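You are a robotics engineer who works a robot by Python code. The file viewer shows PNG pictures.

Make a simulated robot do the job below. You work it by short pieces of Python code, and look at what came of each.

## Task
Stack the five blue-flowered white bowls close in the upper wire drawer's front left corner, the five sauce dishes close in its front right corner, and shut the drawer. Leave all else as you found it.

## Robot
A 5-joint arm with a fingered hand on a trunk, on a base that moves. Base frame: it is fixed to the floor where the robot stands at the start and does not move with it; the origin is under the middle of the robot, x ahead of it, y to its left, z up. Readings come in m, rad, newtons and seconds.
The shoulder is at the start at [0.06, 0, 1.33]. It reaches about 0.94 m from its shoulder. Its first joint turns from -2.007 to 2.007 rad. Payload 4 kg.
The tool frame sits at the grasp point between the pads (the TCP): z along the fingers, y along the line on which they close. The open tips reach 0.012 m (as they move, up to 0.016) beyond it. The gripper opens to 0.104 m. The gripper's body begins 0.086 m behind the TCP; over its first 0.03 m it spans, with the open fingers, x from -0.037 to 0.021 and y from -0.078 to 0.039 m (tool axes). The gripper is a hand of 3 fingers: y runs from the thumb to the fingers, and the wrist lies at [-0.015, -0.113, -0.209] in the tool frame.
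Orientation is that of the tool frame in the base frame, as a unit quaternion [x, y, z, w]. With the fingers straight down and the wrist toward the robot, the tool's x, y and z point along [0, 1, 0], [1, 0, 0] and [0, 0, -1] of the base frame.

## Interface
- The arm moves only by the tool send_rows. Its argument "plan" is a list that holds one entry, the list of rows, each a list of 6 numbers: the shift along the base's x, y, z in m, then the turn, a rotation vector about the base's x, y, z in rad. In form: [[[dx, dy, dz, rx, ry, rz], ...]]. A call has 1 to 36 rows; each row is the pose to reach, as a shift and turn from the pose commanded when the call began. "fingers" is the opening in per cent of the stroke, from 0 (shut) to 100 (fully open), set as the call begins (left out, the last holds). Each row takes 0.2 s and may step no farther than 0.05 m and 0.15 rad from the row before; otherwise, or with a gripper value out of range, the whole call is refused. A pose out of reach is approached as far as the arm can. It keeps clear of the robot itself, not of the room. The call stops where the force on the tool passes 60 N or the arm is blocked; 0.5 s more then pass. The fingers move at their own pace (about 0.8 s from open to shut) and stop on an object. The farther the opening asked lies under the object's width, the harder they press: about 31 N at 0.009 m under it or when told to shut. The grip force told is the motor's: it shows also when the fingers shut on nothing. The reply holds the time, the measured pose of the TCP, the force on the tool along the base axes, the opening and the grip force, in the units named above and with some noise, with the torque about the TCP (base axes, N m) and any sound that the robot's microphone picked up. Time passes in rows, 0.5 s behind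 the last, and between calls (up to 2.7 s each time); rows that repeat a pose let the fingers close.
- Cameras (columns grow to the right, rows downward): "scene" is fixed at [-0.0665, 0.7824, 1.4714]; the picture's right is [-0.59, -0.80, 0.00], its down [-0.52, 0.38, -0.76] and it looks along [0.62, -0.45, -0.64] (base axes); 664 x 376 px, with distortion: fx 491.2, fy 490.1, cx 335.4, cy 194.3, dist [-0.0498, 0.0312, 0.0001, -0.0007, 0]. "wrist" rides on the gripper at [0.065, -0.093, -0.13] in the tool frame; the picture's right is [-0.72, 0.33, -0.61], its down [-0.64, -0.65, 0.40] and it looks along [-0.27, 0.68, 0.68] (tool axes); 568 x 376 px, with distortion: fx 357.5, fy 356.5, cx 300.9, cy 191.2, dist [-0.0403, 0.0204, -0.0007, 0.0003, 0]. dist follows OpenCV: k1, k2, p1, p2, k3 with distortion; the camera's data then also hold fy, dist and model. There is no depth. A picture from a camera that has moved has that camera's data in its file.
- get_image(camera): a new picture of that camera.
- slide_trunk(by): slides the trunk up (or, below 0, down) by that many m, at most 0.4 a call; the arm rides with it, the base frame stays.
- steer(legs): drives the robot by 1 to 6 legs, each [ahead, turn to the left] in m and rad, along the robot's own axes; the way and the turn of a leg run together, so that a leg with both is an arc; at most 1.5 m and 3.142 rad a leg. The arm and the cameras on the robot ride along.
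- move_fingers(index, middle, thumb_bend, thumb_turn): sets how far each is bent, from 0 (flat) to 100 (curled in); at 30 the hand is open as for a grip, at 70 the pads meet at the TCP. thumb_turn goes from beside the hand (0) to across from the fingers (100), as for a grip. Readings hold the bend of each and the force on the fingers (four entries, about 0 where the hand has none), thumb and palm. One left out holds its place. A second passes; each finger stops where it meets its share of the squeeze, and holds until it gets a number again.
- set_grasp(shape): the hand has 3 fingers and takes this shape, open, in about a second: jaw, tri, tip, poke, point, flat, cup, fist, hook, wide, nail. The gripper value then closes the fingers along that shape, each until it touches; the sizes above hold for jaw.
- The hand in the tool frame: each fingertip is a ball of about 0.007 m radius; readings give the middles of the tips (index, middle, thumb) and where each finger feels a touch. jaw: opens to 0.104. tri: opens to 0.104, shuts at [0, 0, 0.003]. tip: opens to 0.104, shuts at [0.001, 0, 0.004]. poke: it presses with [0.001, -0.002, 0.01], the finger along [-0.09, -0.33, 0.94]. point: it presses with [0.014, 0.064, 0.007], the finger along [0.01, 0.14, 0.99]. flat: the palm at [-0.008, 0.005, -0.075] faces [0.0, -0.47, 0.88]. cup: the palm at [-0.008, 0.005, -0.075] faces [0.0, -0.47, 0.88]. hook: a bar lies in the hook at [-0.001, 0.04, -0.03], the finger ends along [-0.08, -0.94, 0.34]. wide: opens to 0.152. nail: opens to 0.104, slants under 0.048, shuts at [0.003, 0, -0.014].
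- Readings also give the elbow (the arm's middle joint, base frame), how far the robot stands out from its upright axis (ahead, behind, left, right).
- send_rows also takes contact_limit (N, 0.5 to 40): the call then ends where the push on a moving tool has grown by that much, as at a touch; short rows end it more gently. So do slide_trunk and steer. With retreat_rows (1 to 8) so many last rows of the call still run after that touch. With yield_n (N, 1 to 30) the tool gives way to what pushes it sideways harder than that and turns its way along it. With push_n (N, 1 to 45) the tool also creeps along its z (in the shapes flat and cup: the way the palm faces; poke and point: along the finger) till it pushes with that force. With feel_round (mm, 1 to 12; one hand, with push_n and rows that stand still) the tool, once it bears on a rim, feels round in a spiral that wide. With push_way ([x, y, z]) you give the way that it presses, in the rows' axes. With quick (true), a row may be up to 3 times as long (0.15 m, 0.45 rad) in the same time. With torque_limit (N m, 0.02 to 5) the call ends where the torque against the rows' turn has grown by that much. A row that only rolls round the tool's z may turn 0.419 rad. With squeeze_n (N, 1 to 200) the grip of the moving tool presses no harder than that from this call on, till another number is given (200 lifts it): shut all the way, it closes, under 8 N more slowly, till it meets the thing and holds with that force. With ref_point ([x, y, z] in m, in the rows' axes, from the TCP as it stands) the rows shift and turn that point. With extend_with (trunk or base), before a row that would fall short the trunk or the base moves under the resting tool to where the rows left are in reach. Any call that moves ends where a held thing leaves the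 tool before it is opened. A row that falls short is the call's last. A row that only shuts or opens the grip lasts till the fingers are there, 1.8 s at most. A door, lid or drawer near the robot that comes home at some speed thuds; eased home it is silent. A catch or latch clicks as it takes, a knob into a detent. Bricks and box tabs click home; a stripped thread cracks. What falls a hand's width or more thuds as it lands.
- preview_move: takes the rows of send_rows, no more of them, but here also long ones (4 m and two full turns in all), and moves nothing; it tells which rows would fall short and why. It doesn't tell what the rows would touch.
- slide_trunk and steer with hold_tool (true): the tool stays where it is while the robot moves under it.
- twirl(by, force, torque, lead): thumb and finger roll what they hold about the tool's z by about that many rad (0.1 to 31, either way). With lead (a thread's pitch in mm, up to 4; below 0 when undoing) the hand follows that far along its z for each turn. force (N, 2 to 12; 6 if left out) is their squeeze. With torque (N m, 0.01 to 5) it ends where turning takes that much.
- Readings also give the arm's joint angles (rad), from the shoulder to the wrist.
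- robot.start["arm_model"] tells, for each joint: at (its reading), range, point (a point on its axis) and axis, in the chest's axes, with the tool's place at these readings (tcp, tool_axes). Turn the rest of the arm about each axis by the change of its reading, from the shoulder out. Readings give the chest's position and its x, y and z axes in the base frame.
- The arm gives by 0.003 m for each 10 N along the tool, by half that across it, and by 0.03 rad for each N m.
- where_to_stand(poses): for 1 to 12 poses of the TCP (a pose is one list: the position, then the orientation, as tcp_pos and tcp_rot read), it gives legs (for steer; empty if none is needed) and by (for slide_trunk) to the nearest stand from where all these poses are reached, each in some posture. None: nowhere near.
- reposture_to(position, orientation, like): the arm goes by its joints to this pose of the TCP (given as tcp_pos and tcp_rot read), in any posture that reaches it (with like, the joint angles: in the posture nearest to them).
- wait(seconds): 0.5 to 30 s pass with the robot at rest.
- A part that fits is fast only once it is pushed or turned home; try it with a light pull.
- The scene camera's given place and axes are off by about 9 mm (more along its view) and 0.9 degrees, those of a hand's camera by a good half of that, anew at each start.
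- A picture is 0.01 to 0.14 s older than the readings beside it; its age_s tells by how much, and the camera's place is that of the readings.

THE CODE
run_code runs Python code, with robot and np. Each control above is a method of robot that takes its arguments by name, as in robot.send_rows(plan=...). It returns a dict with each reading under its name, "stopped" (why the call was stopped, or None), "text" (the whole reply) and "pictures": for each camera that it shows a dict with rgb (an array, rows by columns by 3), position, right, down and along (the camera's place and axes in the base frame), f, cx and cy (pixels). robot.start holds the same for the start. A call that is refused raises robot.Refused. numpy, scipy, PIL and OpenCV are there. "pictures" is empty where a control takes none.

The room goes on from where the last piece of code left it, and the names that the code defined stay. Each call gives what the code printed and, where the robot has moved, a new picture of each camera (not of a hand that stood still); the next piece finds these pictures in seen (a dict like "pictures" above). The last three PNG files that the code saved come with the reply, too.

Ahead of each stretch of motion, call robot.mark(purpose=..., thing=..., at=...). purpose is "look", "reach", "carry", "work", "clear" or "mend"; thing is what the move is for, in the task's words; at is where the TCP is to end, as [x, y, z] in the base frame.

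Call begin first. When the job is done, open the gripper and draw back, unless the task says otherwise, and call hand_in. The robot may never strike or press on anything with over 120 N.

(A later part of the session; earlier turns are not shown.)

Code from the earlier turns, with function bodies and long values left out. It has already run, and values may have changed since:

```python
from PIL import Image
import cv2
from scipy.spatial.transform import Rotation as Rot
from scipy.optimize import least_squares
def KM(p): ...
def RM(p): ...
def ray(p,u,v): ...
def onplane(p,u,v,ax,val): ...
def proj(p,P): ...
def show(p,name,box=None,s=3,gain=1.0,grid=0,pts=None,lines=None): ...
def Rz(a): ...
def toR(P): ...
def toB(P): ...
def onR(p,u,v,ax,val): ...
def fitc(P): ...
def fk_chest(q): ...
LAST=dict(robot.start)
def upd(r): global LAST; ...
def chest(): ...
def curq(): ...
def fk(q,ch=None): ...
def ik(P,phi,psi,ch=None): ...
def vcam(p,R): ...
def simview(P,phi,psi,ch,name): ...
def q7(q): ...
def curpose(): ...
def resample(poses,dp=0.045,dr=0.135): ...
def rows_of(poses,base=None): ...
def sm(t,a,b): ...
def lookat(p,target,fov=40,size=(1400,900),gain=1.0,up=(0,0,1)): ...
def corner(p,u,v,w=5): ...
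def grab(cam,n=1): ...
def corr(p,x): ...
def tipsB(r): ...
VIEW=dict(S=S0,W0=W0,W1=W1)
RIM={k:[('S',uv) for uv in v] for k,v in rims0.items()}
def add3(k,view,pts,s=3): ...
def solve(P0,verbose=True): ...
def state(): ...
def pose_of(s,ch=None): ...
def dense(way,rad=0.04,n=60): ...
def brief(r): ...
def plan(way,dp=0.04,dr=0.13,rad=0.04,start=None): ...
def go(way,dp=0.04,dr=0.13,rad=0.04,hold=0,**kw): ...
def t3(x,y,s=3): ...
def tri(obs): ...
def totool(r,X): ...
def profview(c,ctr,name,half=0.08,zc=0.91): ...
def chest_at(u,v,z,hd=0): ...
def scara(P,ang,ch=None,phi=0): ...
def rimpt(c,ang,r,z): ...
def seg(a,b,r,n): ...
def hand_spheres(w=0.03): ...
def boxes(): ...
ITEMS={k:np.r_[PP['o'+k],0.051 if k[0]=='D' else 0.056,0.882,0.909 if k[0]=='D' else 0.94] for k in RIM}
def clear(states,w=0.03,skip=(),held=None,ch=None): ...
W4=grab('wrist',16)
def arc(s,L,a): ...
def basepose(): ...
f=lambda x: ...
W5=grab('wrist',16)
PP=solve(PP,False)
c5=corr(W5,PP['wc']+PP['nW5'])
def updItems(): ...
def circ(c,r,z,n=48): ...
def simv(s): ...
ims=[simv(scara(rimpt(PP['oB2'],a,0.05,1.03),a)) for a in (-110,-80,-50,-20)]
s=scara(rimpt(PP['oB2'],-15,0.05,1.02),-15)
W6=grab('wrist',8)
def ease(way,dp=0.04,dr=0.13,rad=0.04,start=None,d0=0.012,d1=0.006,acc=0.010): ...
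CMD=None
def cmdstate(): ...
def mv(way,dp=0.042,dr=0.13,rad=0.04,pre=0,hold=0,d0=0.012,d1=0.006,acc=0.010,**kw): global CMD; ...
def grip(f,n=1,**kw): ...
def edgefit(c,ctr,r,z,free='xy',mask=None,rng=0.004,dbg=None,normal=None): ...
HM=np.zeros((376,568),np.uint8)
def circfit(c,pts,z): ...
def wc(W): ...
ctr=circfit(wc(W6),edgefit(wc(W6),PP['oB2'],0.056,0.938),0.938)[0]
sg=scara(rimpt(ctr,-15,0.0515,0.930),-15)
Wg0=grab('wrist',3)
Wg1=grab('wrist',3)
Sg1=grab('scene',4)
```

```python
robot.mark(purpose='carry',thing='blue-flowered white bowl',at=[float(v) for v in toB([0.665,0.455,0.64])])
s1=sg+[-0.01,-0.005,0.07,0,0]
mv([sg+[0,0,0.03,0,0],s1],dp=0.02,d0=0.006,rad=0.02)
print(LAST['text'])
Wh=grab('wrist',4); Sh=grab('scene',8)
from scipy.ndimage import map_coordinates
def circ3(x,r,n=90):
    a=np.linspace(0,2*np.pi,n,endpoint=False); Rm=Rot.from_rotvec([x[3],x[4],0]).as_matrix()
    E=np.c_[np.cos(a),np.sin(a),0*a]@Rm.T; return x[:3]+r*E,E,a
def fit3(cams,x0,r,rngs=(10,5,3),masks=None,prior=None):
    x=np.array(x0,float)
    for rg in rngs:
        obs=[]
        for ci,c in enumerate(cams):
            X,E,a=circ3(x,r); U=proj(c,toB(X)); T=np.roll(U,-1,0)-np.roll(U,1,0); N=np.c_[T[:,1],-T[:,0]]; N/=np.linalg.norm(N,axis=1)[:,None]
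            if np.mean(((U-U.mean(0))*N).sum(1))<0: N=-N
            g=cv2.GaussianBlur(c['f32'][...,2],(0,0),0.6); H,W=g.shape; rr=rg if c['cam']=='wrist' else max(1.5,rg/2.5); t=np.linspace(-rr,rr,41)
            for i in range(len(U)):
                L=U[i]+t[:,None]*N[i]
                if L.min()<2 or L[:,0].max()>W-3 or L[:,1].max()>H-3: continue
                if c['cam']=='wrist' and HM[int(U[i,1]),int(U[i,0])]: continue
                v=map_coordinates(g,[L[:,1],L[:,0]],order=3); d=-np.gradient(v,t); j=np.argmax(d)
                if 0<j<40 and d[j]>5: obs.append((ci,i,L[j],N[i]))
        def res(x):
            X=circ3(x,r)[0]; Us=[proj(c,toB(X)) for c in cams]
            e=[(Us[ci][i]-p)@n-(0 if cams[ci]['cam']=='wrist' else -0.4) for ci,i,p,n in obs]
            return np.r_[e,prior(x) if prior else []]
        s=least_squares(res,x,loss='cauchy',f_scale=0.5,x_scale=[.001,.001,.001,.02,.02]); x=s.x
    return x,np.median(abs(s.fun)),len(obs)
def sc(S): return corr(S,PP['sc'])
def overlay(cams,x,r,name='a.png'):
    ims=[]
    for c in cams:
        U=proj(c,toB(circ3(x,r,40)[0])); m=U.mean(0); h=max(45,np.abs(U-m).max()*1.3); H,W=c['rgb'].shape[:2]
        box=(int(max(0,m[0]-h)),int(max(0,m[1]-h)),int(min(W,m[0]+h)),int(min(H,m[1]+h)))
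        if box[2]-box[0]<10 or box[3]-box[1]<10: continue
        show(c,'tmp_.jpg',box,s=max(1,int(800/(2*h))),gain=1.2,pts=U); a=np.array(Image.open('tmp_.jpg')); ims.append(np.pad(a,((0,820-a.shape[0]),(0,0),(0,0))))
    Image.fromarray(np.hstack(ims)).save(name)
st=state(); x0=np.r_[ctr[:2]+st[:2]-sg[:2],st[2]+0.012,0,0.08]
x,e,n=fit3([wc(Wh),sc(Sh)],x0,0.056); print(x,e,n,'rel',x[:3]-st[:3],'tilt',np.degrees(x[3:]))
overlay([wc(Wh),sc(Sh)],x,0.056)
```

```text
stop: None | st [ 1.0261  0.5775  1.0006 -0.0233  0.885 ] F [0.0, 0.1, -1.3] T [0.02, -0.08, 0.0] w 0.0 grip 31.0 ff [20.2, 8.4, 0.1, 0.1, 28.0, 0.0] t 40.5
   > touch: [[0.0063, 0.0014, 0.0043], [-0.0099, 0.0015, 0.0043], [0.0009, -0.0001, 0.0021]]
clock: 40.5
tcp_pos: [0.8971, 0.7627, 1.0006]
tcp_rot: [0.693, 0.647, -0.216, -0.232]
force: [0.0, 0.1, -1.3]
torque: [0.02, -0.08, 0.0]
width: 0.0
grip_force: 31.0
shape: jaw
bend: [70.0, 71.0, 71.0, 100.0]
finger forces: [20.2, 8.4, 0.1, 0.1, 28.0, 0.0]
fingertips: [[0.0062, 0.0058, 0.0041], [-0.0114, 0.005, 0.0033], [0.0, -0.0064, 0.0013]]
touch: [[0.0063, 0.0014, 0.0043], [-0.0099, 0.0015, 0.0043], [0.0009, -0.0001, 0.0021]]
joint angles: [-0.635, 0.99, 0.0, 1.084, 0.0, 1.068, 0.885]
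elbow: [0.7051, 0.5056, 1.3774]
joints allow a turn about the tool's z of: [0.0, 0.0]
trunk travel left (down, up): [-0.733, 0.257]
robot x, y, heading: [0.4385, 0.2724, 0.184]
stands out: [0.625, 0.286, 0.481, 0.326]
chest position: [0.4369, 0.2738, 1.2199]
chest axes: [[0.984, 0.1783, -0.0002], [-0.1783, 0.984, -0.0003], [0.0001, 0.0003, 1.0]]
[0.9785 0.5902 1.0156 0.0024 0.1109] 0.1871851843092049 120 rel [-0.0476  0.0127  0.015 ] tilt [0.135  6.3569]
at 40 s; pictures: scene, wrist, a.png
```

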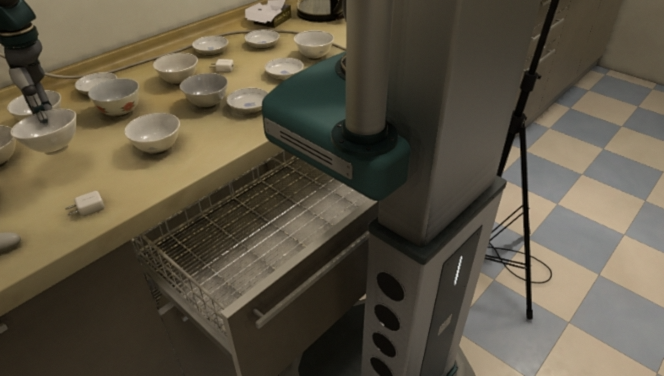

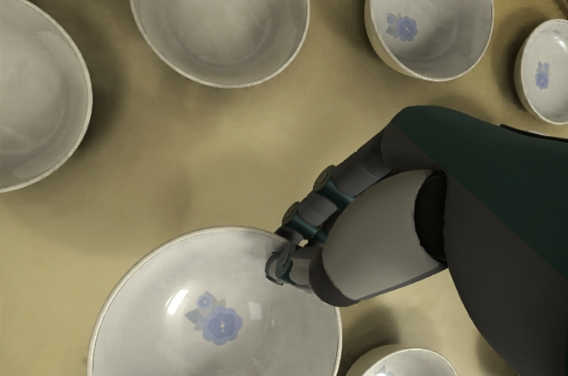

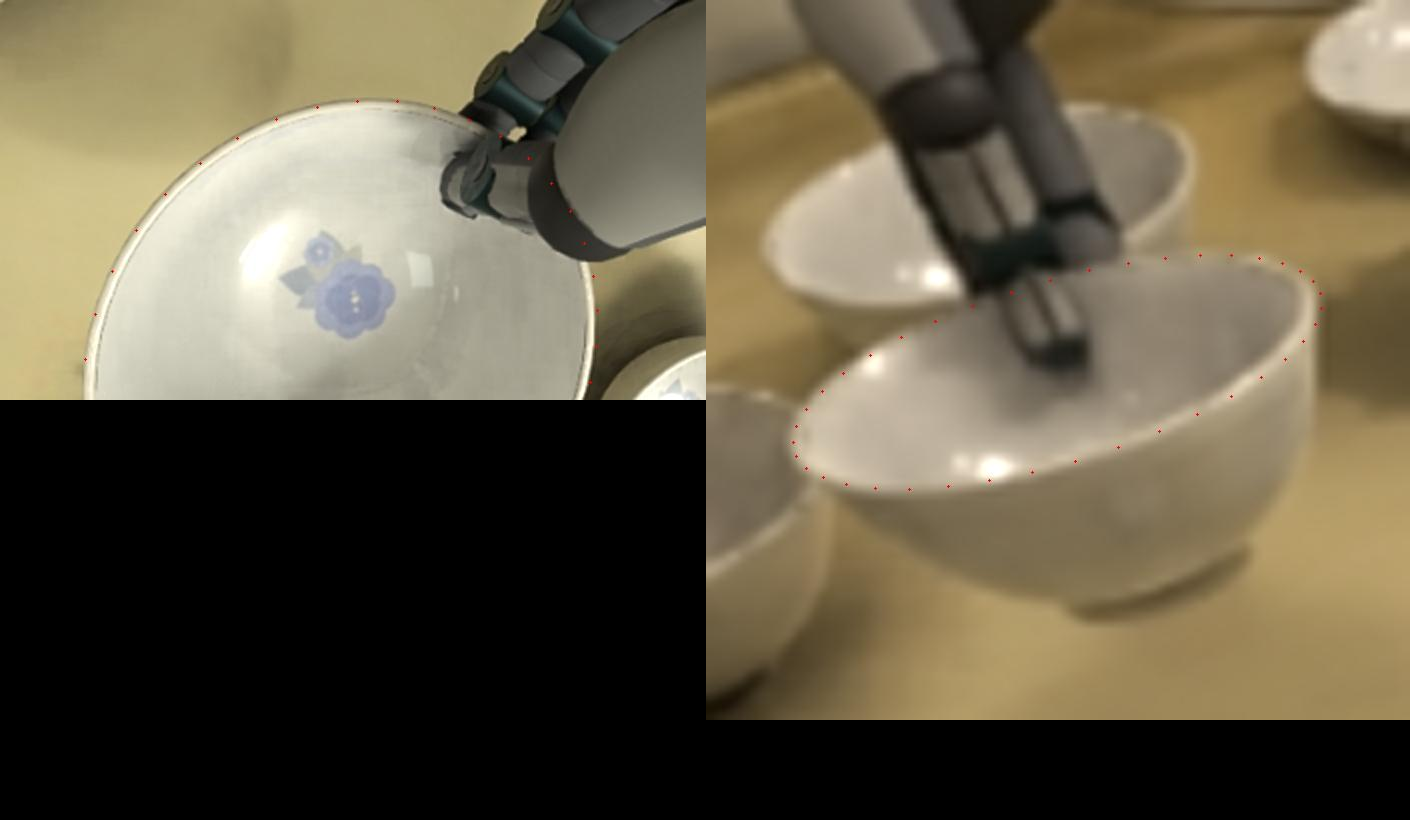

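```python
def held_of(x,r=None,h=0.055,rr=0.056,rf=0.022):
    """circle pose (room) -> tool frame"""
    r=r or LAST; Rt=Rot.from_quat(r['tcp_rot']).as_matrix(); n=Rot.from_rotvec([x[3],x[4],0]).apply([0,0,1.])
    return dict(c=totool(r,toB(x[:3])),n=toB(n)@Rt,h=h,r=rr,rf=rf)
def held_spheres(H):
    n=H['n']; e1=np.cross(n,[1,0,0]); e1/=np.linalg.norm(e1); e2=np.cross(n,e1); S=[]
    for rad,d in ((H['r'],0.001),(H['r']*0.8,H['h']*0.52),(H['rf'],H['h'])):
        for a in np.linspace(0,2*np.pi,24,endpoint=False): S.append(np.r_[H['c']+rad*(np.cos(a)*e1+np.sin(a)*e2)-d*n,0.0005])
    return np.array(S)
def held_at(H,s=None):
    p,R=curpose() if s is None else pose_of(s)[:2]; c=toR(p+R@H['c']); n=toR(R@H['n']); return c,n
HB=held_of(x); print(HB); ITEMS.pop('B2',None)
sA=scara([0.682,0.44,1.0],0); sB=scara([0.678,0.44,0.79],0)
way=[sA,sB]; clear(dense([cmdstate()]+way,0.06)[::5],w=0,held=held_spheres(HB)); print(held_at(HB,sB))
t=robot.preview_move(plan=[rows_of(ease(way,rad=0.06))])['text']; print(t)
if t.startswith('every'):
    mv(way,rad=0.06)
    W7=grab('wrist',10); S7=grab('scene',8); L7r=LAST
    show(W7,'a.png',None,s=3,gain=1.2,grid=20); show(S7,'b.png',(100,140,340,376),s=5,gain=1.6,grid=20)
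```

```text
{'c': array([ 0.    , -0.0484,  0.0176]), 'n': array([ 0.0271, -0.5118, -0.8587]), 'h': 0.055, 'r': 0.056, 'rf': 0.022}
  clr counter 0.0293 [0.6789 0.44   0.8392 0.     0.9461] (23,)
  clr panel 0.0316 [0.6781 0.44   0.795  0.     0.9483] (44,)
  clr chest 0.0469 [0.7003 0.4475 0.9892 0.     0.9353] (48,)
  clr plug1 0.0488 [0.9283 0.5397 1.     0.     0.8984] (108,)
(array([0.6288, 0.4399, 0.8053]), array([0.1082, 0.0274, 0.9938]))
every row is in reach
fingertips at the last pose, as now bent (base frame): [[0.582, 0.568, 0.783], [0.585, 0.552, 0.785], [0.575, 0.561, 0.792]]
stop: None | st [ 0.6788  0.4384  0.7902 -0.3098  0.946 ] F [0.0, -0.5, -1.0] T [0.0, -0.08, 0.03] w 0.0 grip 30.3 ff [19.4, 9.4, 0.1, 0.0, 27.1, 0.1] t 44.2
   > touch: [[0.0062, 0.0014, 0.004], [-0.0102, 0.0011, 0.0038], [-0.0003, -0.0012, 0.0024]]
at 44 s; pictures: scene, wrist, a.png, b.png
```

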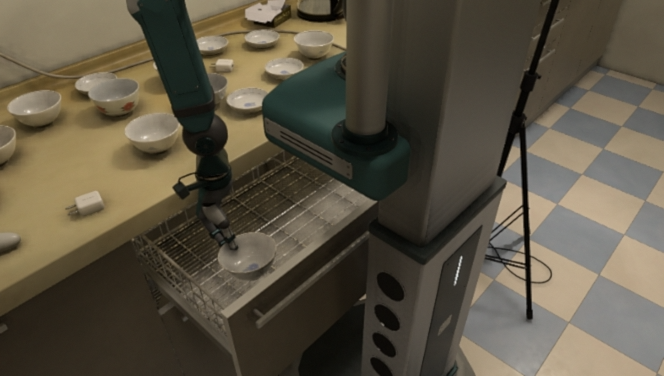

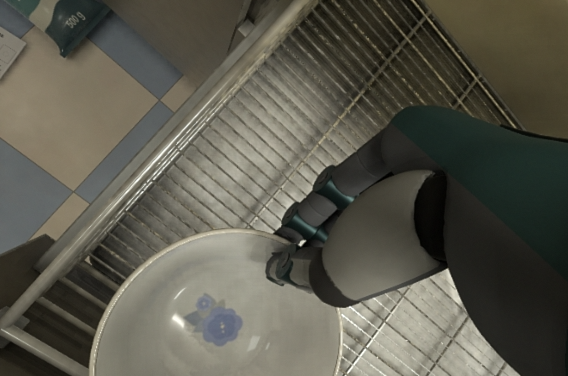

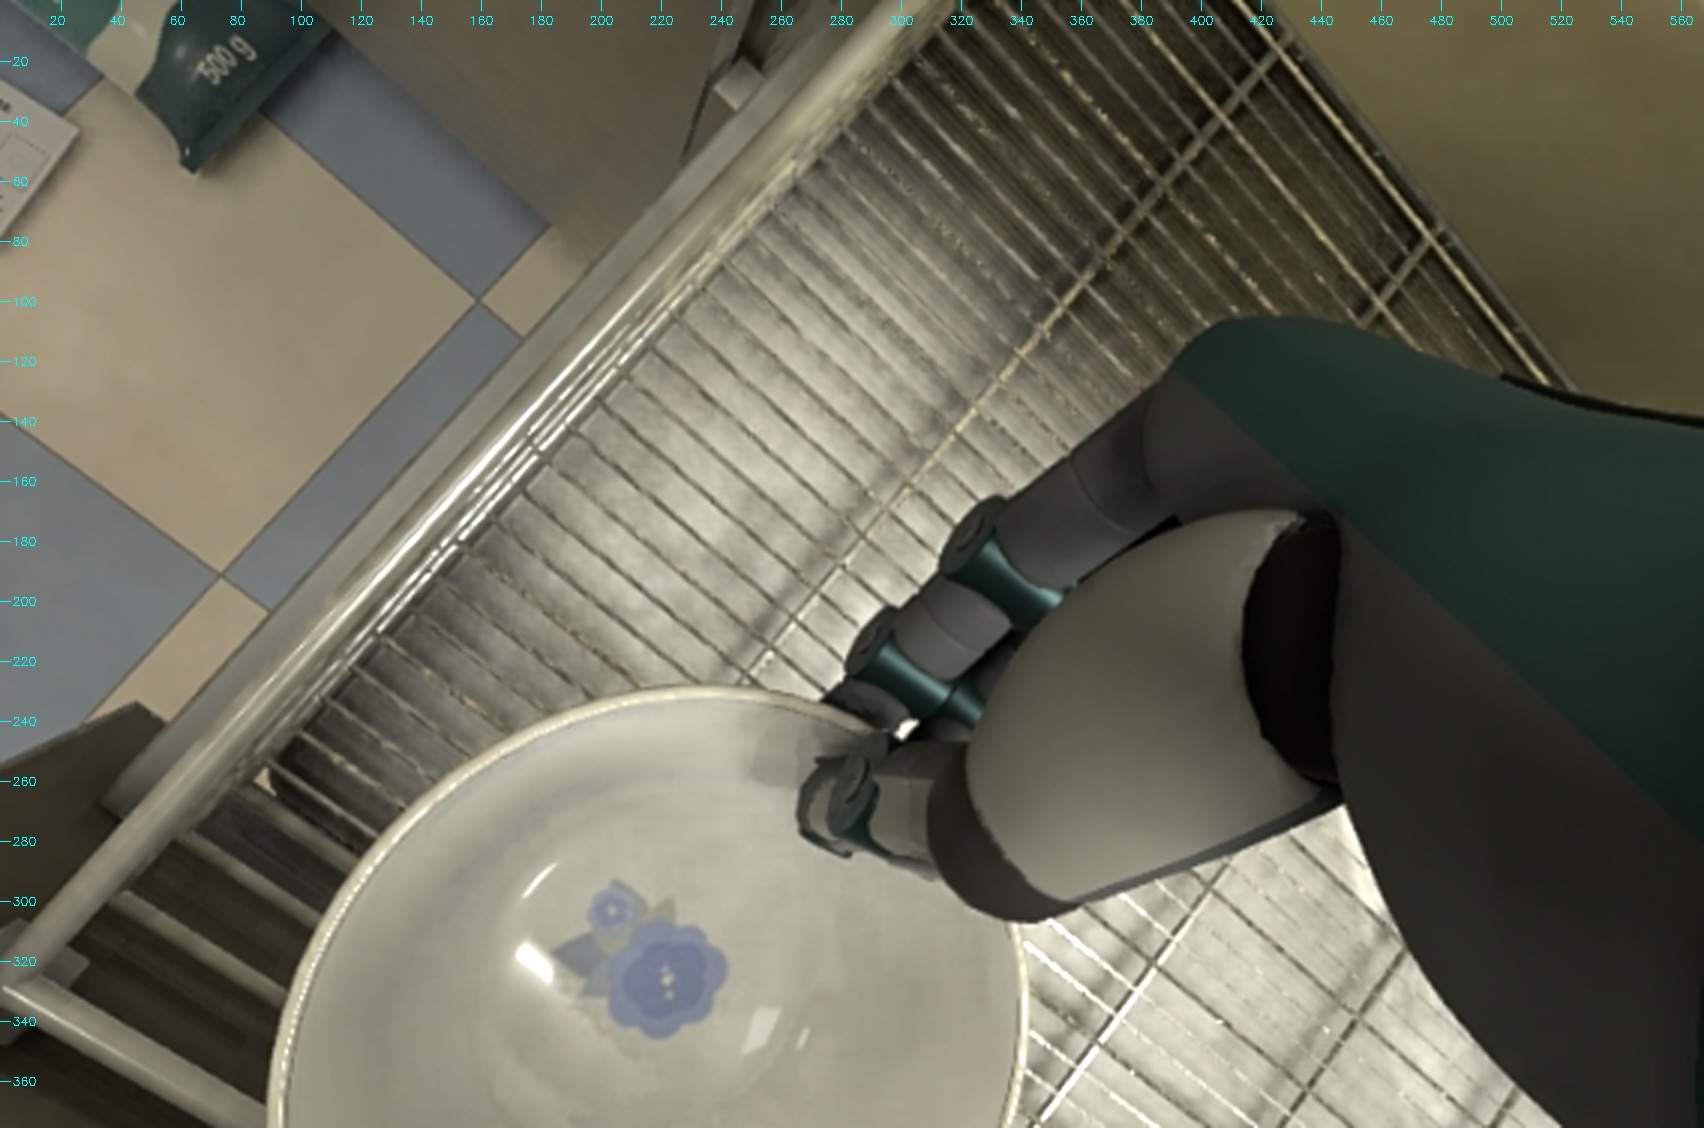

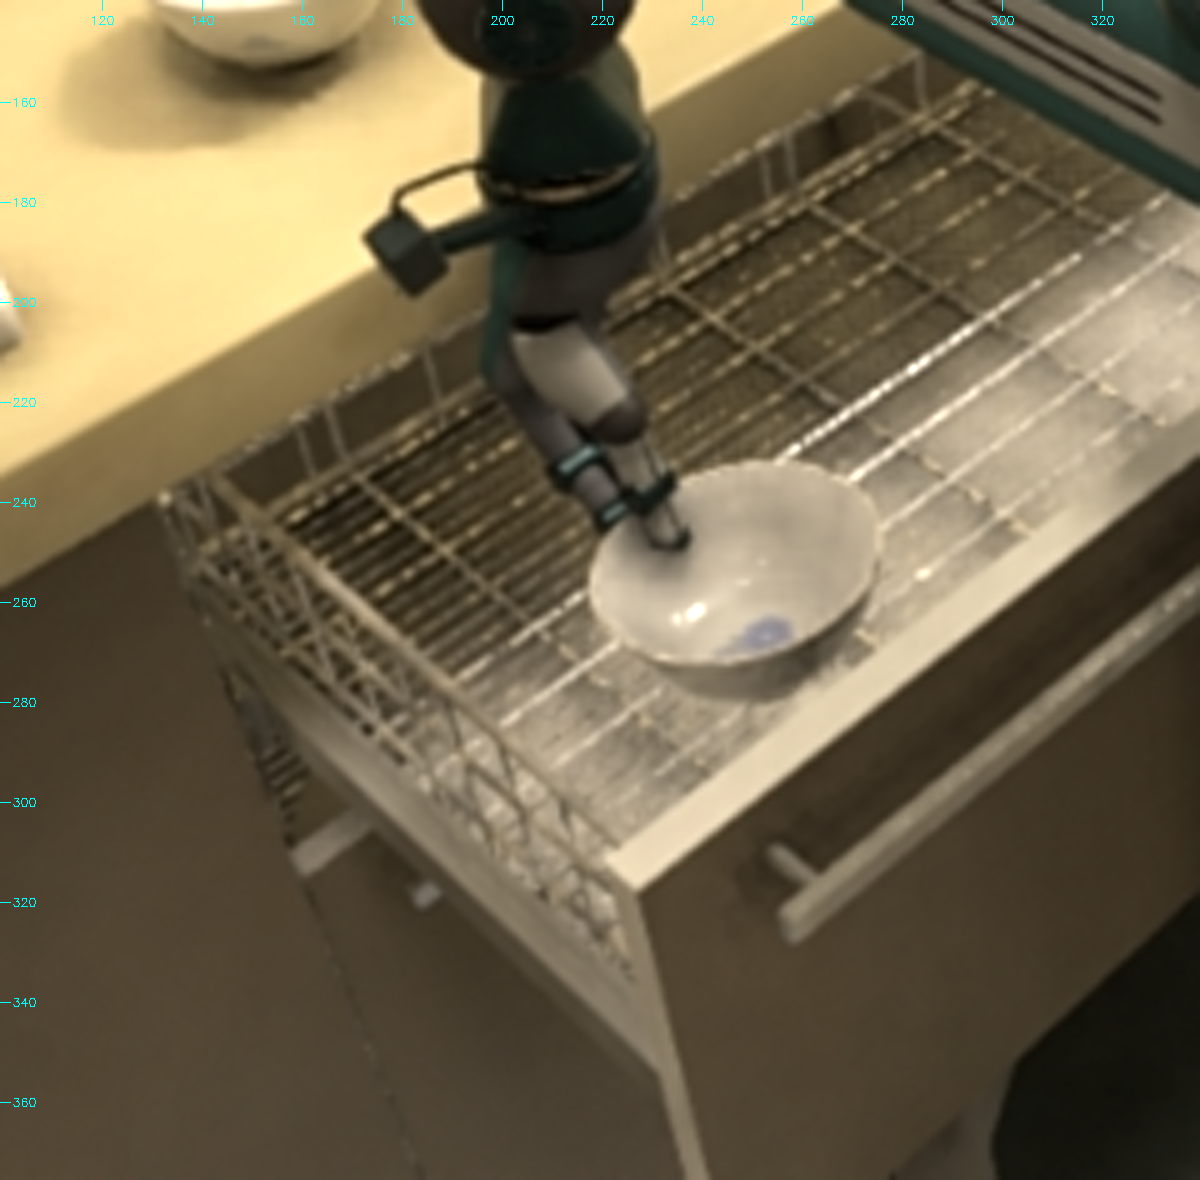

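```python
c7=wc(W7); CS=sc(S7); c4=corr(W4,PP['wc']+PP['nW4'])
def line_tri(obs,along):
    """line parallel to room axis `along`; returns the other two coordinates"""
    ax=[i for i in range(3) if i!=along]; A=[];b=[]
    for c,uv in obs:
        d=toR(ray(c,*uv))[ax]; d/=np.linalg.norm(d); o=toR(c['position'])[ax]; n=np.array([-d[1],d[0]]); A.append(n); b.append(n@o)
    x=np.linalg.lstsq(np.array(A),np.array(b),rcond=None)[0]; return x,(np.array(A)@x-b)
print('left top rail',line_tri([(c7,t3(60,935)),(c7,t3(480,455)),(c7,t3(900,15)),(c4,t3(1150,365)),(c4,t3(815,277)),(CS,(143,236)),(CS,(221,309))],0))
print('cross wire1',line_tri([(c7,t3(765,660)),(c7,t3(1000,377)),(c7,t3(1270,50)),(CS,(171,234)),(CS,(211,268)),(c4,t3(1335,62)),(c4,t3(1050,33))],0))
print('cross wire2',line_tri([(c7,t3(1045,1110)),(c7,t3(1210,885)),(c7,t3(1410,265)),(CS,(203,215)),(CS,(235,240))],0))
print('left bottom',line_tri([(c7,t3(290,740)),(c7,t3(600,390)),(c7,t3(870,100)),(c4,t3(1320,240)),(c4,t3(850,155))],0))
for z in (0.725,0.735): print('front top rail',z,onR(c7,*t3(25,990),2,z),onR(c7,*t3(255,1125),2,z),'inner edge',onR(c7,*t3(262,1108),2,z))
for z,uv in ((0.688,(200,948)),(0.642,(250,872)),(0.597,(290,825))): print('front wires',onR(c7,*t3(*uv),2,z))
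print('floor wires',[onR(c7,*t3(*uv),2,0.592)[0].round(4) for uv in [(330,800),(350,770),(375,748),(400,720),(430,690),(470,660),(490,630),(520,603)]])
print('panel',onR(c4,*t3(1348,10),2,0.83),onR(c4,*t3(1323,318),2,0.83),onR(c4,*t3(1420,10),2,0.83),onR(c4,*t3(1377,328),2,0.83))
c,n=held_at(HB); x,e,nn=fit3([wc(W7),sc(S7)],np.r_[c,-n[1],n[0]],0.056); print(c,n,x,e,nn)
```

```text
left top rail (array([0.5235, 0.7327]), array([ 0.0013, -0.0006,  0.0015, -0.0004, -0.0006,  0.0018, -0.0033]))
cross wire1 (array([0.4214, 0.5959]), array([-0.0004, -0.0011, -0.0025,  0.0021,  0.0011, -0.0003,  0.0013]))
cross wire2 (array([0.5256, 0.986 ]), array([ 0.0004,  0.0005,  0.0068, -0.0034, -0.0043]))
left bottom (array([0.5212, 0.5949]), array([ 0.0002, -0.0007,  0.0005, -0.0002,  0.0002]))
front top rail 0.725 [0.5449 0.5208 0.725 ] [0.5445 0.4706 0.725 ] inner edge [0.548  0.4717 0.725 ]
front top rail 0.735 [0.5508 0.5201 0.735 ] [0.5504 0.472  0.735 ] inner edge [0.5537 0.4731 0.735 ]
front wires [0.5499 0.5012 0.688 ]
front wires [0.5507 0.5039 0.642 ]
front wires [0.5502 0.5041 0.597 ]
floor wires [np.float64(0.5615), np.float64(0.5725), np.float64(0.5824), np.float64(0.594), np.float64(0.607), np.float64(0.6221), np.float64(0.6335), np.float64(0.6462)]
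panel [0.542  0.3038 0.83  ] [0.5401 0.4031 0.83  ] [0.523  0.3026 0.83  ] [0.522  0.4023 0.83  ]
[0.6296 0.4385 0.8054] [0.1108 0.0339 0.9933] [0.6299 0.4385 0.8063 0.0015 0.1385] 0.35870055521832855 114
at 44 s; pictures: none, as the robot has not moved
```

```python
HB=held_of(x)
def place_state(H,foot,ang,phi=0,ref=None):
    """state that puts the held foot's middle at foot (x,y) and its lowest point at foot z"""
    P=np.array([foot[0]+0.05,foot[1],foot[2]+0.04])
    for i in range(6):
        s=scara(P,ang,phi=phi); c,n=held_at(H,s); f=c-(H['h'] if ref is None else ref)*n; f[2]=(c-H['h']*n)[2]-H['rf']*np.hypot(n[0],n[1]); P=P+np.array(foot)-f
    return scara(P,ang,phi=phi)
CL=np.array([0.617,0.455])
sp=place_state(HB,[*CL,0.597],0); print(sp,held_at(HB,sp))
robot.mark(purpose='carry',thing='blue-flowered white bowl',at=[float(v) for v in toB(sp[:3])])
up=lambda s,d: np.array(s)+[0,0,d,0,0]
way=[up(sp,0.07),up(sp,0.012)]; clear(dense([cmdstate()]+way)[::5],w=0,held=held_spheres(HB))
mv(way,dp=0.03)
r=mv([up(sp,-0.008)],dp=0.003,d0=0.003,d1=0.003,contact_limit=2.0); print(r['text'])
Wp=grab('wrist',3); Sp=grab('scene',4)
c,n=held_at(HB); x,e,nn=fit3([wc(Wp)],np.r_[c,-n[1],n[0]],0.056); print(c,n,x,e,nn)
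```

```text
[0.6734 0.4545 0.6383 0.     0.9885] (array([0.6244, 0.4546, 0.6545]), array([ 0.1353, -0.0081,  0.9908]))
  clr railL 0.0089 [0.6734 0.4545 0.6513 0.     0.9885] (62,)
  clr floor 0.0195 [0.6734 0.4545 0.6513 0.     0.9885] (104,)
  clr panel 0.0273 [0.6734 0.4545 0.6793 0.     0.9885] (44,)
  clr counter 0.0282 [0.6734 0.4545 0.6513 0.     0.9885] (41,)
stop: None | st [ 0.6734  0.4544  0.6518 -0.3098  0.988 ] F [0.6, -0.9, -1.7] T [0.0, -0.08, -0.04] w 0.0 grip 30.8 ff [19.4, 8.3, 0.1, 0.0, 27.4, 0.0] t 46.0
   > touch: [[0.0065, 0.0017, 0.0041], [-0.0099, 0.0009, 0.004], [0.0, -0.001, 0.0023]]
stop: stopped in row 7: the force on the tool changed by as much as was asked; the commanded pose now lies on the row's line, as far along as the tool got | st [ 0.6729  0.4535  0.6402 -0.3098  0.988 ] F [0.2, -0.7, -1.4] T [0.06, -0.05, 0.01] w 0.0 grip 30.9 ff [19.5, 9.0, 0.0, 0.0, 27.1, 0.0] t 47.9
   > touch: [[0.0054, 0.0021, 0.0043], [-0.0096, 0.0013, 0.0039], [0.0003, -0.0003, 0.0018]]
   > stopped in row 7: the force on the tool changed by as much as was asked; the commanded pose now lies on the row's line, as far along as the tool got
clock: 47.9
tcp_pos: [0.574, 0.5736, 0.6402]
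tcp_rot: [0.604, 0.731, -0.247, -0.202]
force: [0.2, -0.7, -1.4]
torque: [0.06, -0.05, 0.01]
width: 0.0
grip_force: 30.9
shape: jaw
bend: [71.0, 70.0, 71.0, 100.0]
finger forces: [19.5, 9.0, 0.0, 0.0, 27.1, 0.0]
fingertips: [[0.0059, 0.0058, 0.0025], [-0.0111, 0.0055, 0.0024], [0.0, -0.0064, 0.0013]]
touch: [[0.0054, 0.0021, 0.0043], [-0.0096, 0.0013, 0.0039], [0.0003, -0.0003, 0.0018]]
joint angles: [-1.004, 1.433, 0.0, 1.915, 0.0, -0.201, 0.988]
elbow: [0.6249, 0.6022, 1.2327]
joints allow a turn about the tool's z of: [0.0, 0.0]
trunk travel left (down, up): [-0.733, 0.257]
robot x, y, heading: [0.4385, 0.2724, 0.184]
stands out: [0.315, 0.286, 0.363, 0.326]
chest position: [0.4368, 0.2738, 1.2199]
chest axes: [[0.984, 0.1783, -0.0001], [-0.1783, 0.984, -0.0003], [0.0, 0.0003, 1.0]]
stopped in row 7: the force on the tool changed by as much as was asked; the commanded pose now lies on the row's line, as far along as the tool got
[0.624  0.4537 0.6563] [ 0.1386 -0.0055  0.9903] [0.6253 0.4508 0.657  0.009  0.1871] 0.15958525497493342 30
at 48 s; pictures: scene, wrist
```

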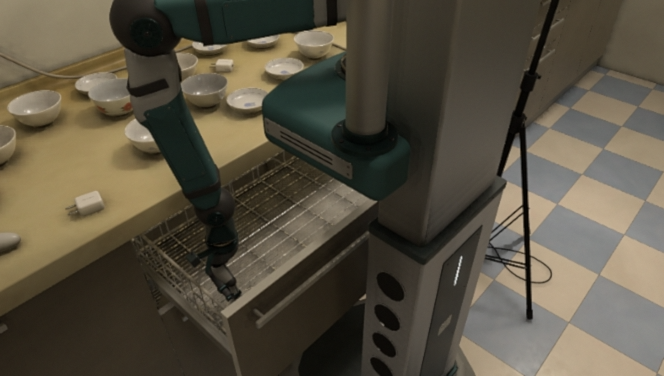

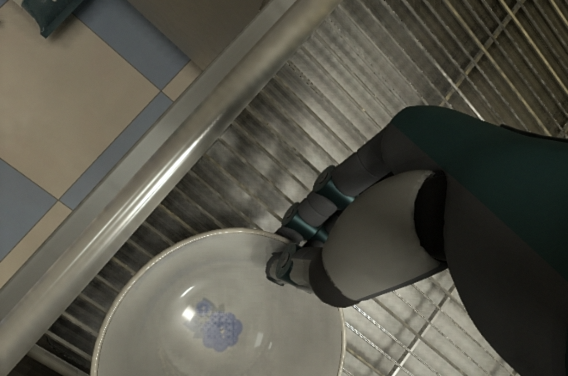

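```python
s0=state(); s0[3]=0
robot.mark(purpose='clear',thing='blue-flowered white bowl',at=[float(v) for v in toB(up(s0,0.12)[:3])])
r=upd(robot.send_rows(plan=[[[0,0,-0.001,0,0,0]]*2],fingers=24)); brief(r)
Wr=grab('wrist',2)
mv([up(s0,0.04),up(s0,0.13)+[0.005,-0.005,0,0,0]],d0=0.008,fingers=28)
W8=grab('wrist',8); S8=grab('scene',4)
x,e,nn=fit3([wc(W8)],np.r_[CL,0.653,0,0],0.056); print(x,e,nn)
pts=edgefit(wc(W8),x,0.056,0.653); print(circfit(wc(W8),pts,0.653))
show(W8,'a.png',None,s=3,gain=1.3,grid=20,pts=proj(wc(W8),toB(circ3(x,0.056)[0])))
```

```text
stop: None | st [ 0.6724  0.4529  0.6379 -0.3671  0.99  ] F [0.0, 0.6, 0.8] T [-0.02, 0.0, 0.0] w 0.0273 grip 0.1 ff [0.1, 0.1, 0.0, 0.0, 0.0, 0.0] t 48.8
stop: None | st [0.6792 0.4502 0.7698 0.0913 0.993 ] F [0.1, 0.0, 0.7] T [0.02, 0.0, 0.0] w 0.0311 grip 0.0 ff [0.1, 0.1, 0.0, 0.0, 0.1, 0.1] t 50.7
[ 0.6151  0.4542  0.6508 -0.0082  0.0086] 0.13958892287951374 79
(array([0.6156, 0.4545, 0.0557]), np.float64(0.0001320966551444716), 77)
at 51 s; pictures: scene, wrist, a.png
```

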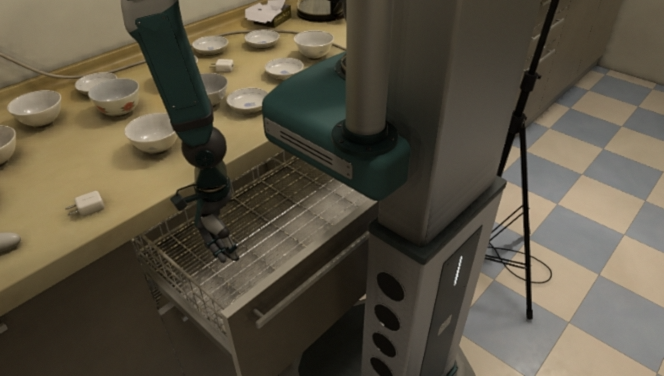

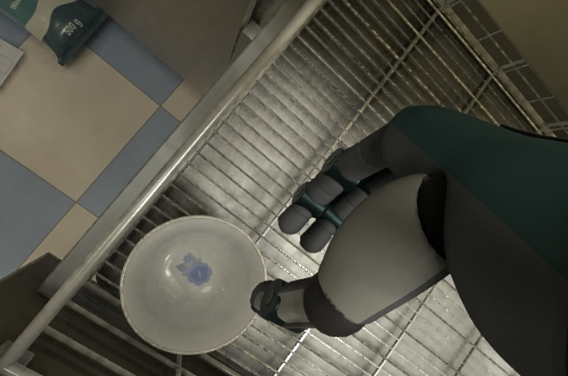

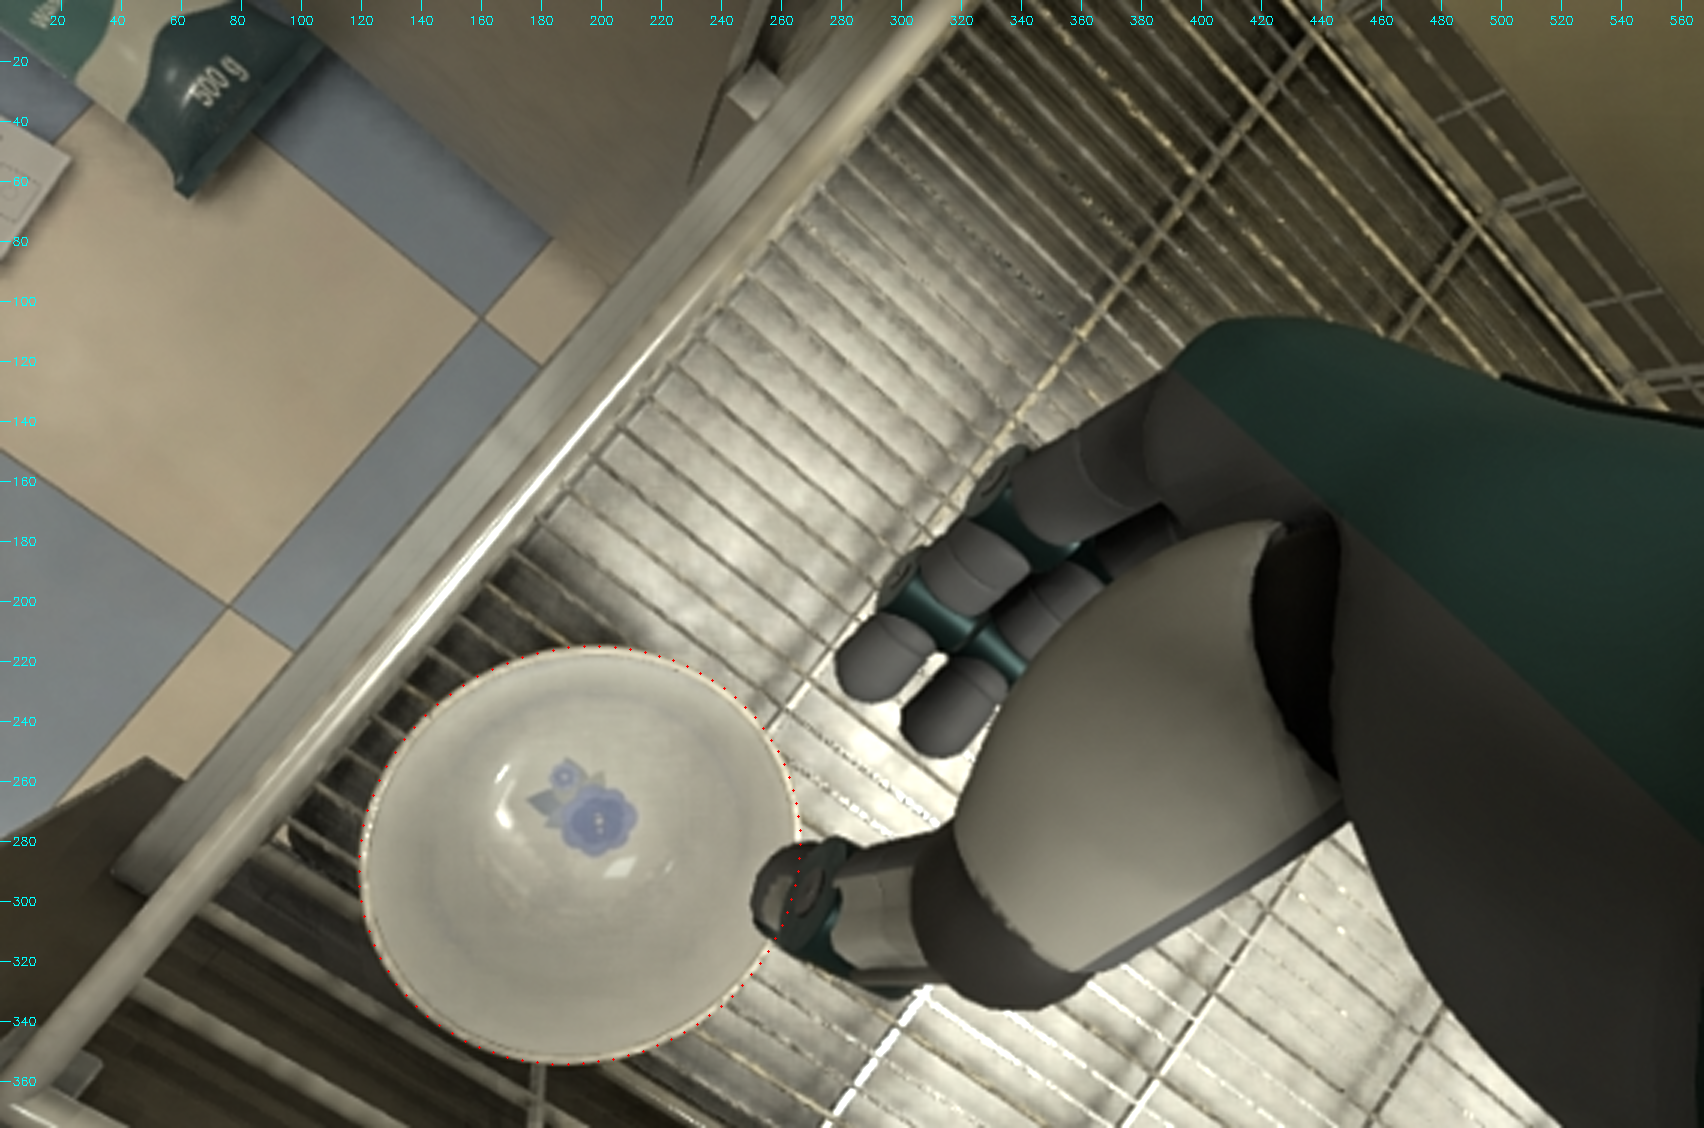

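```python
CL=np.array([0.6153,0.4543]); ZL=0.651
ITEMS['stackL']=np.r_[CL,0.056,0.596,ZL]
ims=[simv(scara(rimpt(PP['oB3'],a,0.05,z),a)) for a,z in ((-45,1.04),(-60,1.04),(-75,1.04),(-90,1.04))]
Image.fromarray(np.vstack([np.hstack(ims[:2]),np.hstack(ims[2:])])).save('a.png')
for a in (-45,-60,-75): print(a); clear([scara(rimpt(PP['oB3'],a,0.0515,0.931),a)],skip=('B3',))
```

```text
[0.9746 0.3775 1.04   0.     1.1227] True
[0.9643 0.3696 1.04   0.     1.3774] True
[0.9522 0.3646 1.04   0.     1.645 ] True
[0.9393 0.3629 1.04   0.     1.9273] True
-45
  clr counter 0.025 [0.9757 0.3764 0.931  0.     1.1199] (0,)
  clr B5 0.0307 [0.9757 0.3764 0.931  0.     1.1199] (21,)
-60
  clr B5 0.0214 [0.965  0.3683 0.931  0.     1.3741] (21,)
  clr counter 0.025 [0.965  0.3683 0.931  0.     1.3741] (0,)
-75
  clr counter 0.025 [0.9526 0.3631 0.931  0.     1.6415] (0,)
  clr B5 0.0277 [0.9526 0.3631 0.931  0.     1.6415] (9,)
at 51 s; pictures: a.png
```

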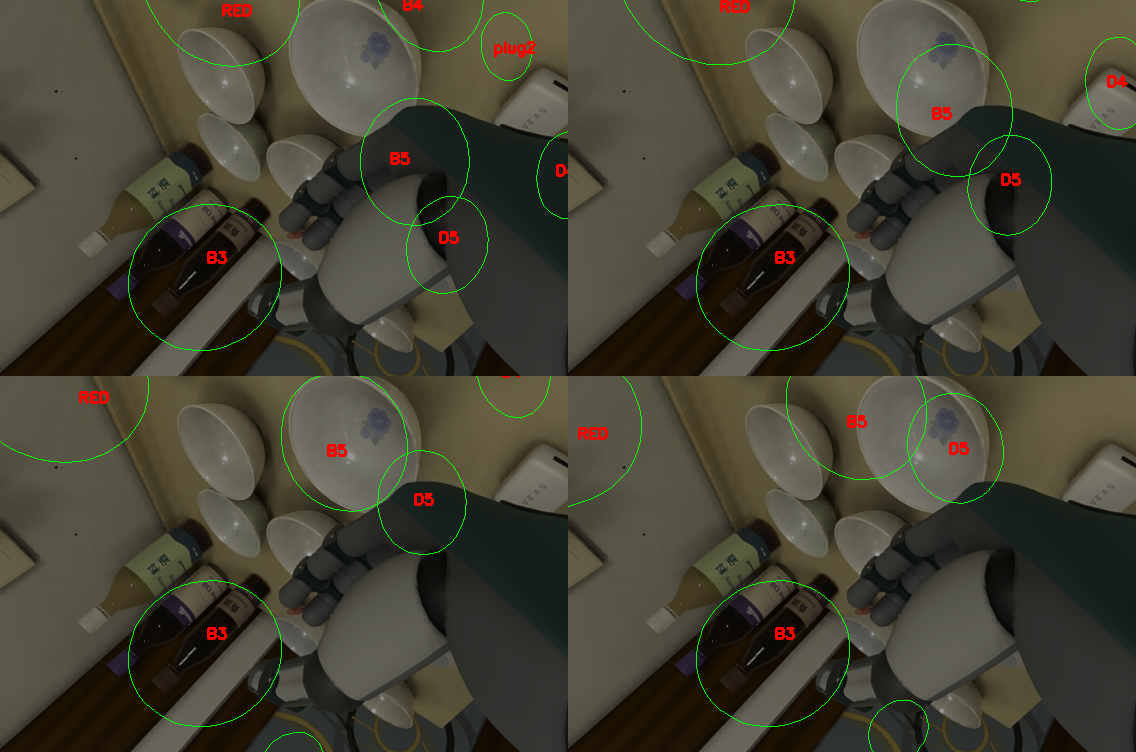

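```python
def safe_mv(way,w=0.03,held=None,skip=(),rad=0.06,minclr=0.004,**kw):
    clear(dense([cmdstate()]+way,rad)[::5],w=w,held=held,skip=skip)
    ps=ease(way,rad=rad,start=cmdstate()); t=robot.preview_move(plan=[rows_of(ps[:36])])['text']
    if not t.startswith('every'): raise Exception(t)
    return mv(way,rad=rad,**kw)
ang=-65
robot.mark(purpose='reach',thing='blue-flowered white bowl',at=[float(v) for v in toB(rimpt(PP['oB3'],ang,0.0515,0.931))])
safe_mv([scara([0.69,0.44,1.0],-5),scara(rimpt(PP['oB3'],ang,0.0515,1.02),ang)],fingers=30)
W9=grab('wrist',6)
def measure(W,k,r=0.056,z=0.938):
    c=wc(W); o=PP['o'+k]
    for i in range(2):
        pts=edgefit(c,o,r,z); res=circfit(c,pts,z); o=res[0][:2]
    print(k,res,'was',PP['o'+k]); return o
ctr=measure(W9,'B3'); measure(W9,'B5')
show(W9,'a.png',None,s=3,gain=1.2,grid=20,pts=proj(wc(W9),circ(ctr,0.056,0.938)))
```

```text
clr counter 0.0273 [0.6817 0.4459 0.8422 0.     0.992 ] (23,)
  clr B3 0.0496 [0.8732 0.3901 1.0135 0.     1.3124] (0,)
stop: None | st [0.9606 0.3685 1.0203 0.034  1.47  ] F [0.0, -0.7, -0.3] T [-0.02, 0.01, -0.04] w 0.0325 grip 0.1 ff [0.0, 0.0, 0.1, 0.1, 0.0, 0.0] t 54.7
B3 (array([0.9387, 0.4118, 0.0559]), np.float64(0.00011470847166326556), 76) was [0.9393 0.4129]
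B5 (array([1.0138, 0.2257, 0.0556]), np.float64(0.00027602116075827604), 40) was [1.0152 0.2276]
at 55 s; pictures: scene, wrist, a.png
```

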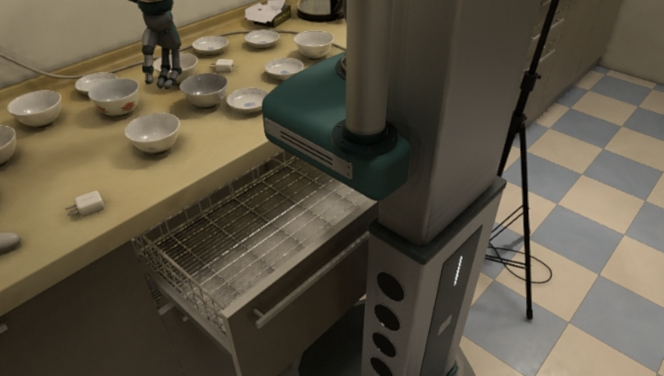

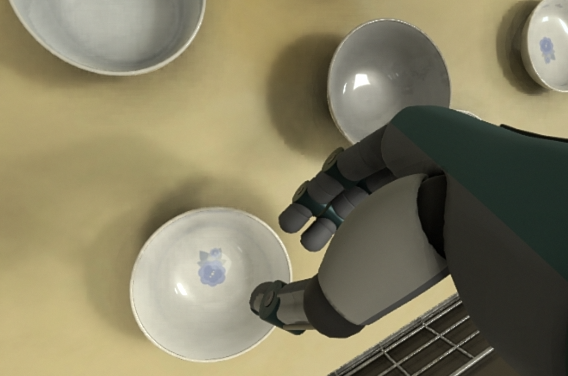

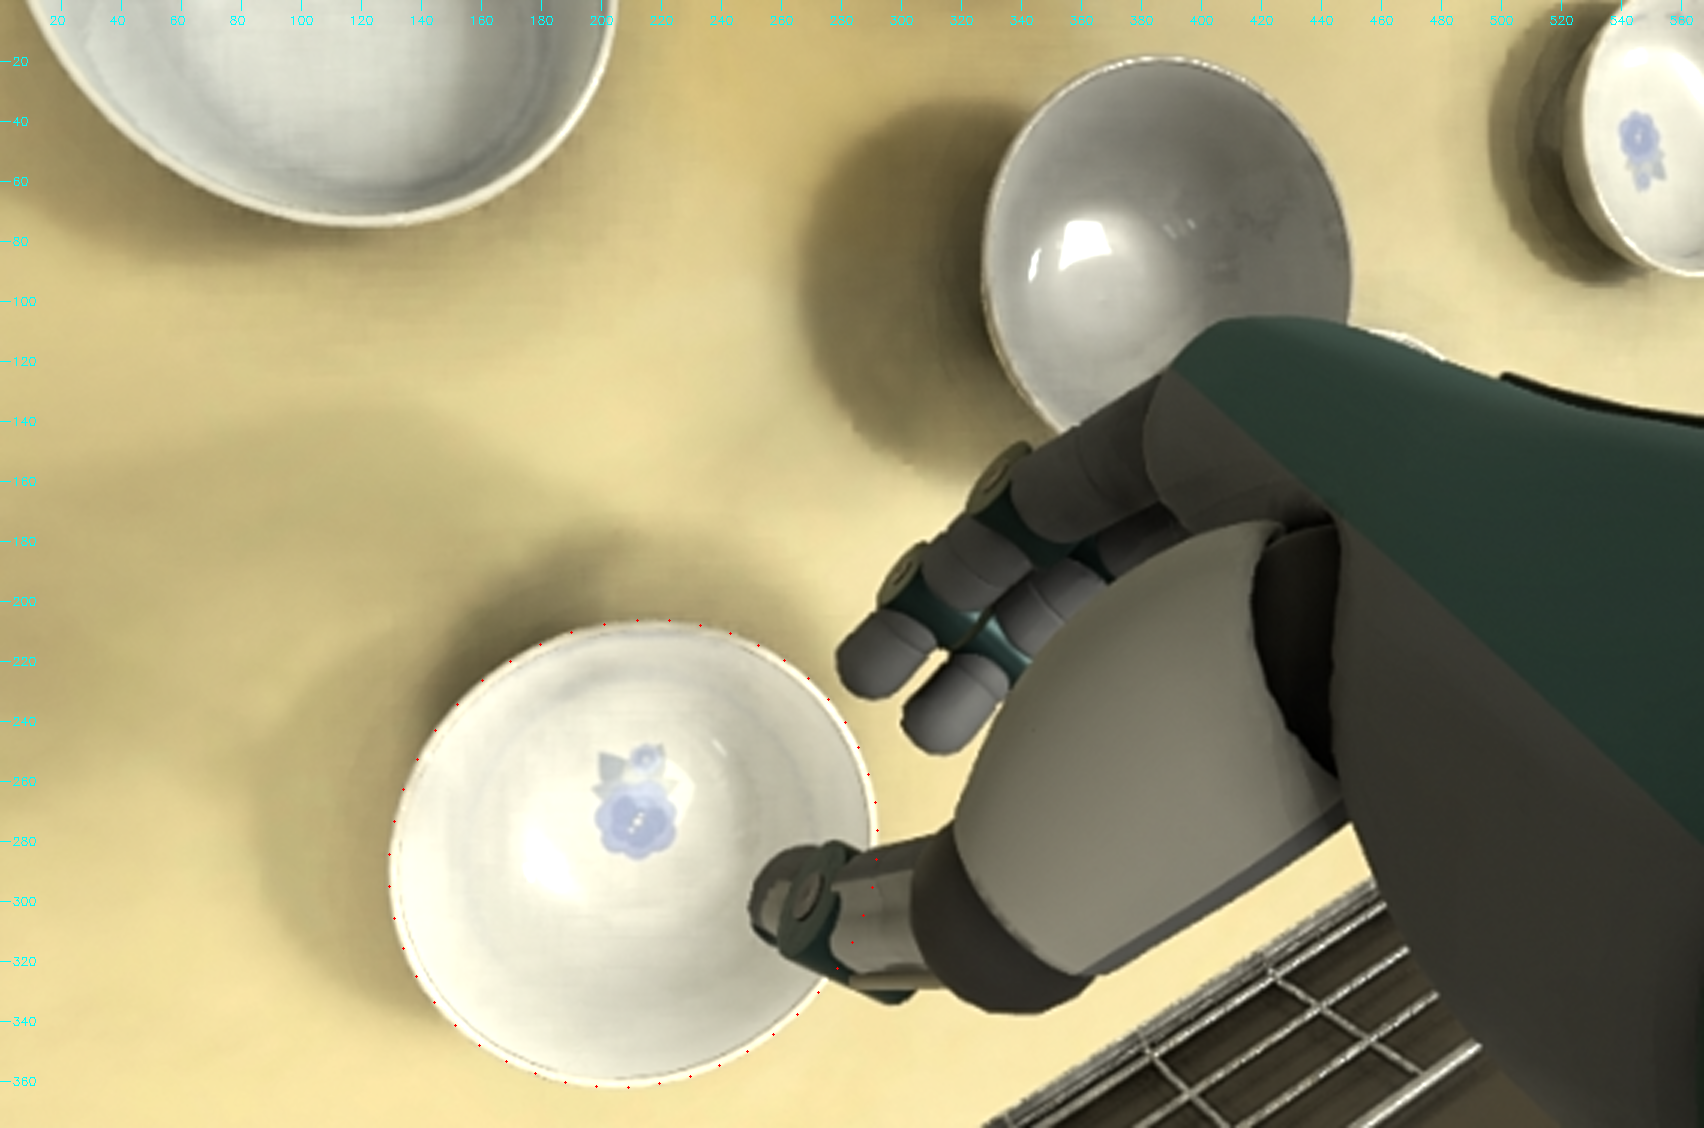

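```python
def pick(ctr,ang,rr,zg,sq,lift,thing,dest,zr,r,h,rf,phi=0):
    global CMD
    sg=scara(rimpt(ctr,ang,rr,zg),ang,phi=phi)
    mv([sg],dp=0.028)
    r_=grip(0,n=1,squeeze_n=sq); print(LAST['fingertips'])
    ff=LAST['finger forces']
    if ff[4]<4: print('NO GRIP?'); return None
    robot.mark(purpose='carry',thing=thing,at=[float(v) for v in toB(dest)])
    s1=scara(sg[:3]+np.array(lift),ang,phi=phi)
    mv([up(sg,0.035),s1],dp=0.028,d0=0.006,rad=0.02)
    Wh=grab('wrist',4); Sh=grab('scene',6); st=state()
    x0=np.r_[np.array(ctr[:2])+st[:2]-sg[:2],st[2]+zr-zg+0.001,0,0]
    cams=[wc(Wh)]; x,e,n=fit3(cams,x0,r,rngs=(14,7,4,3)); print('wrist only',x,e,n,'rel',x[:3]-st[:3],'tilt',np.degrees(x[3:]))
    cams=[wc(Wh),sc(Sh)]; x2,e,n=fit3(cams,x,r,rngs=(5,3)); print('both',x2,e,n,'rel',x2[:3]-st[:3],'tilt',np.degrees(x2[3:]))
    overlay(cams,x2,r)
    return held_of(x,h=h,rr=r,rf=rf),held_of(x2,h=h,rr=r,rf=rf)
HH=pick(ctr,-65,0.0515,0.931,18,[-0.025,0.005,0.065],'blue-flowered white bowl',[0.667,0.454,0.67],0.938,0.056,0.055,0.022); print(HH)
```

```text
stop: None | st [0.9605 0.3666 0.9307 0.0913 1.463 ] F [-0.2, 0.1, -0.5] T [0.01, 0.01, 0.0] w 0.0325 grip 0.1 ff [0.0, 0.1, 0.1, 0.0, 0.0, 0.0] t 56.3
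stop: None | st [0.9607 0.3666 0.9305 0.034  1.464 ] F [-0.1, 0.5, -0.4] T [-0.08, -0.01, -0.02] w 0.0014 grip 18.1 ff [10.5, 5.9, 0.0, 0.1, 15.2, 0.1] t 58.5
   > mean force: [-0.03, -0.16, -0.04]
   > touch: [[0.0073, -0.0003, 0.0038], [-0.0089, 0.0011, 0.0042], [0.0004, -0.0033, 0.0008]]
[[0.008, 0.0043, 0.003], [-0.0101, 0.0052, 0.0033], [0.0007, -0.0081, 0.0017]]
stop: None | st [0.9358 0.37   0.9946 0.034  1.492 ] F [1.0, 1.5, -1.8] T [-0.05, -0.03, -0.01] w 0.0015 grip 18.4 ff [10.4, 5.8, 0.1, 0.0, 15.3, 0.0] t 60.3
   > touch: [[0.0048, 0.0006, 0.0043], [-0.009, 0.0014, 0.0051], [-0.0014, -0.0025, 0.0008]]
wrist only [ 0.9097  0.4134  1.0034 -0.0165 -0.0295] 0.2213784107530642 37 rel [-0.0261  0.0433  0.0088] tilt [-0.9427 -1.6894]
both [ 0.9095  0.4137  1.0038 -0.0069 -0.0044] 0.32169606523585814 116 rel [-0.0263  0.0437  0.0092] tilt [-0.3926 -0.2523]
({'c': array([-0.0054, -0.0455,  0.0232]), 'n': array([-0.0196, -0.6236, -0.7815]), 'h': 0.055, 'r': 0.056, 'rf': 0.022}, {'c': array([-0.0054, -0.046 ,  0.0232]), 'n': array([-0.0009, -0.6085, -0.7936]), 'h': 0.055, 'r': 0.056, 'rf': 0.022})
at 60 s; pictures: scene, wrist, a.png
```

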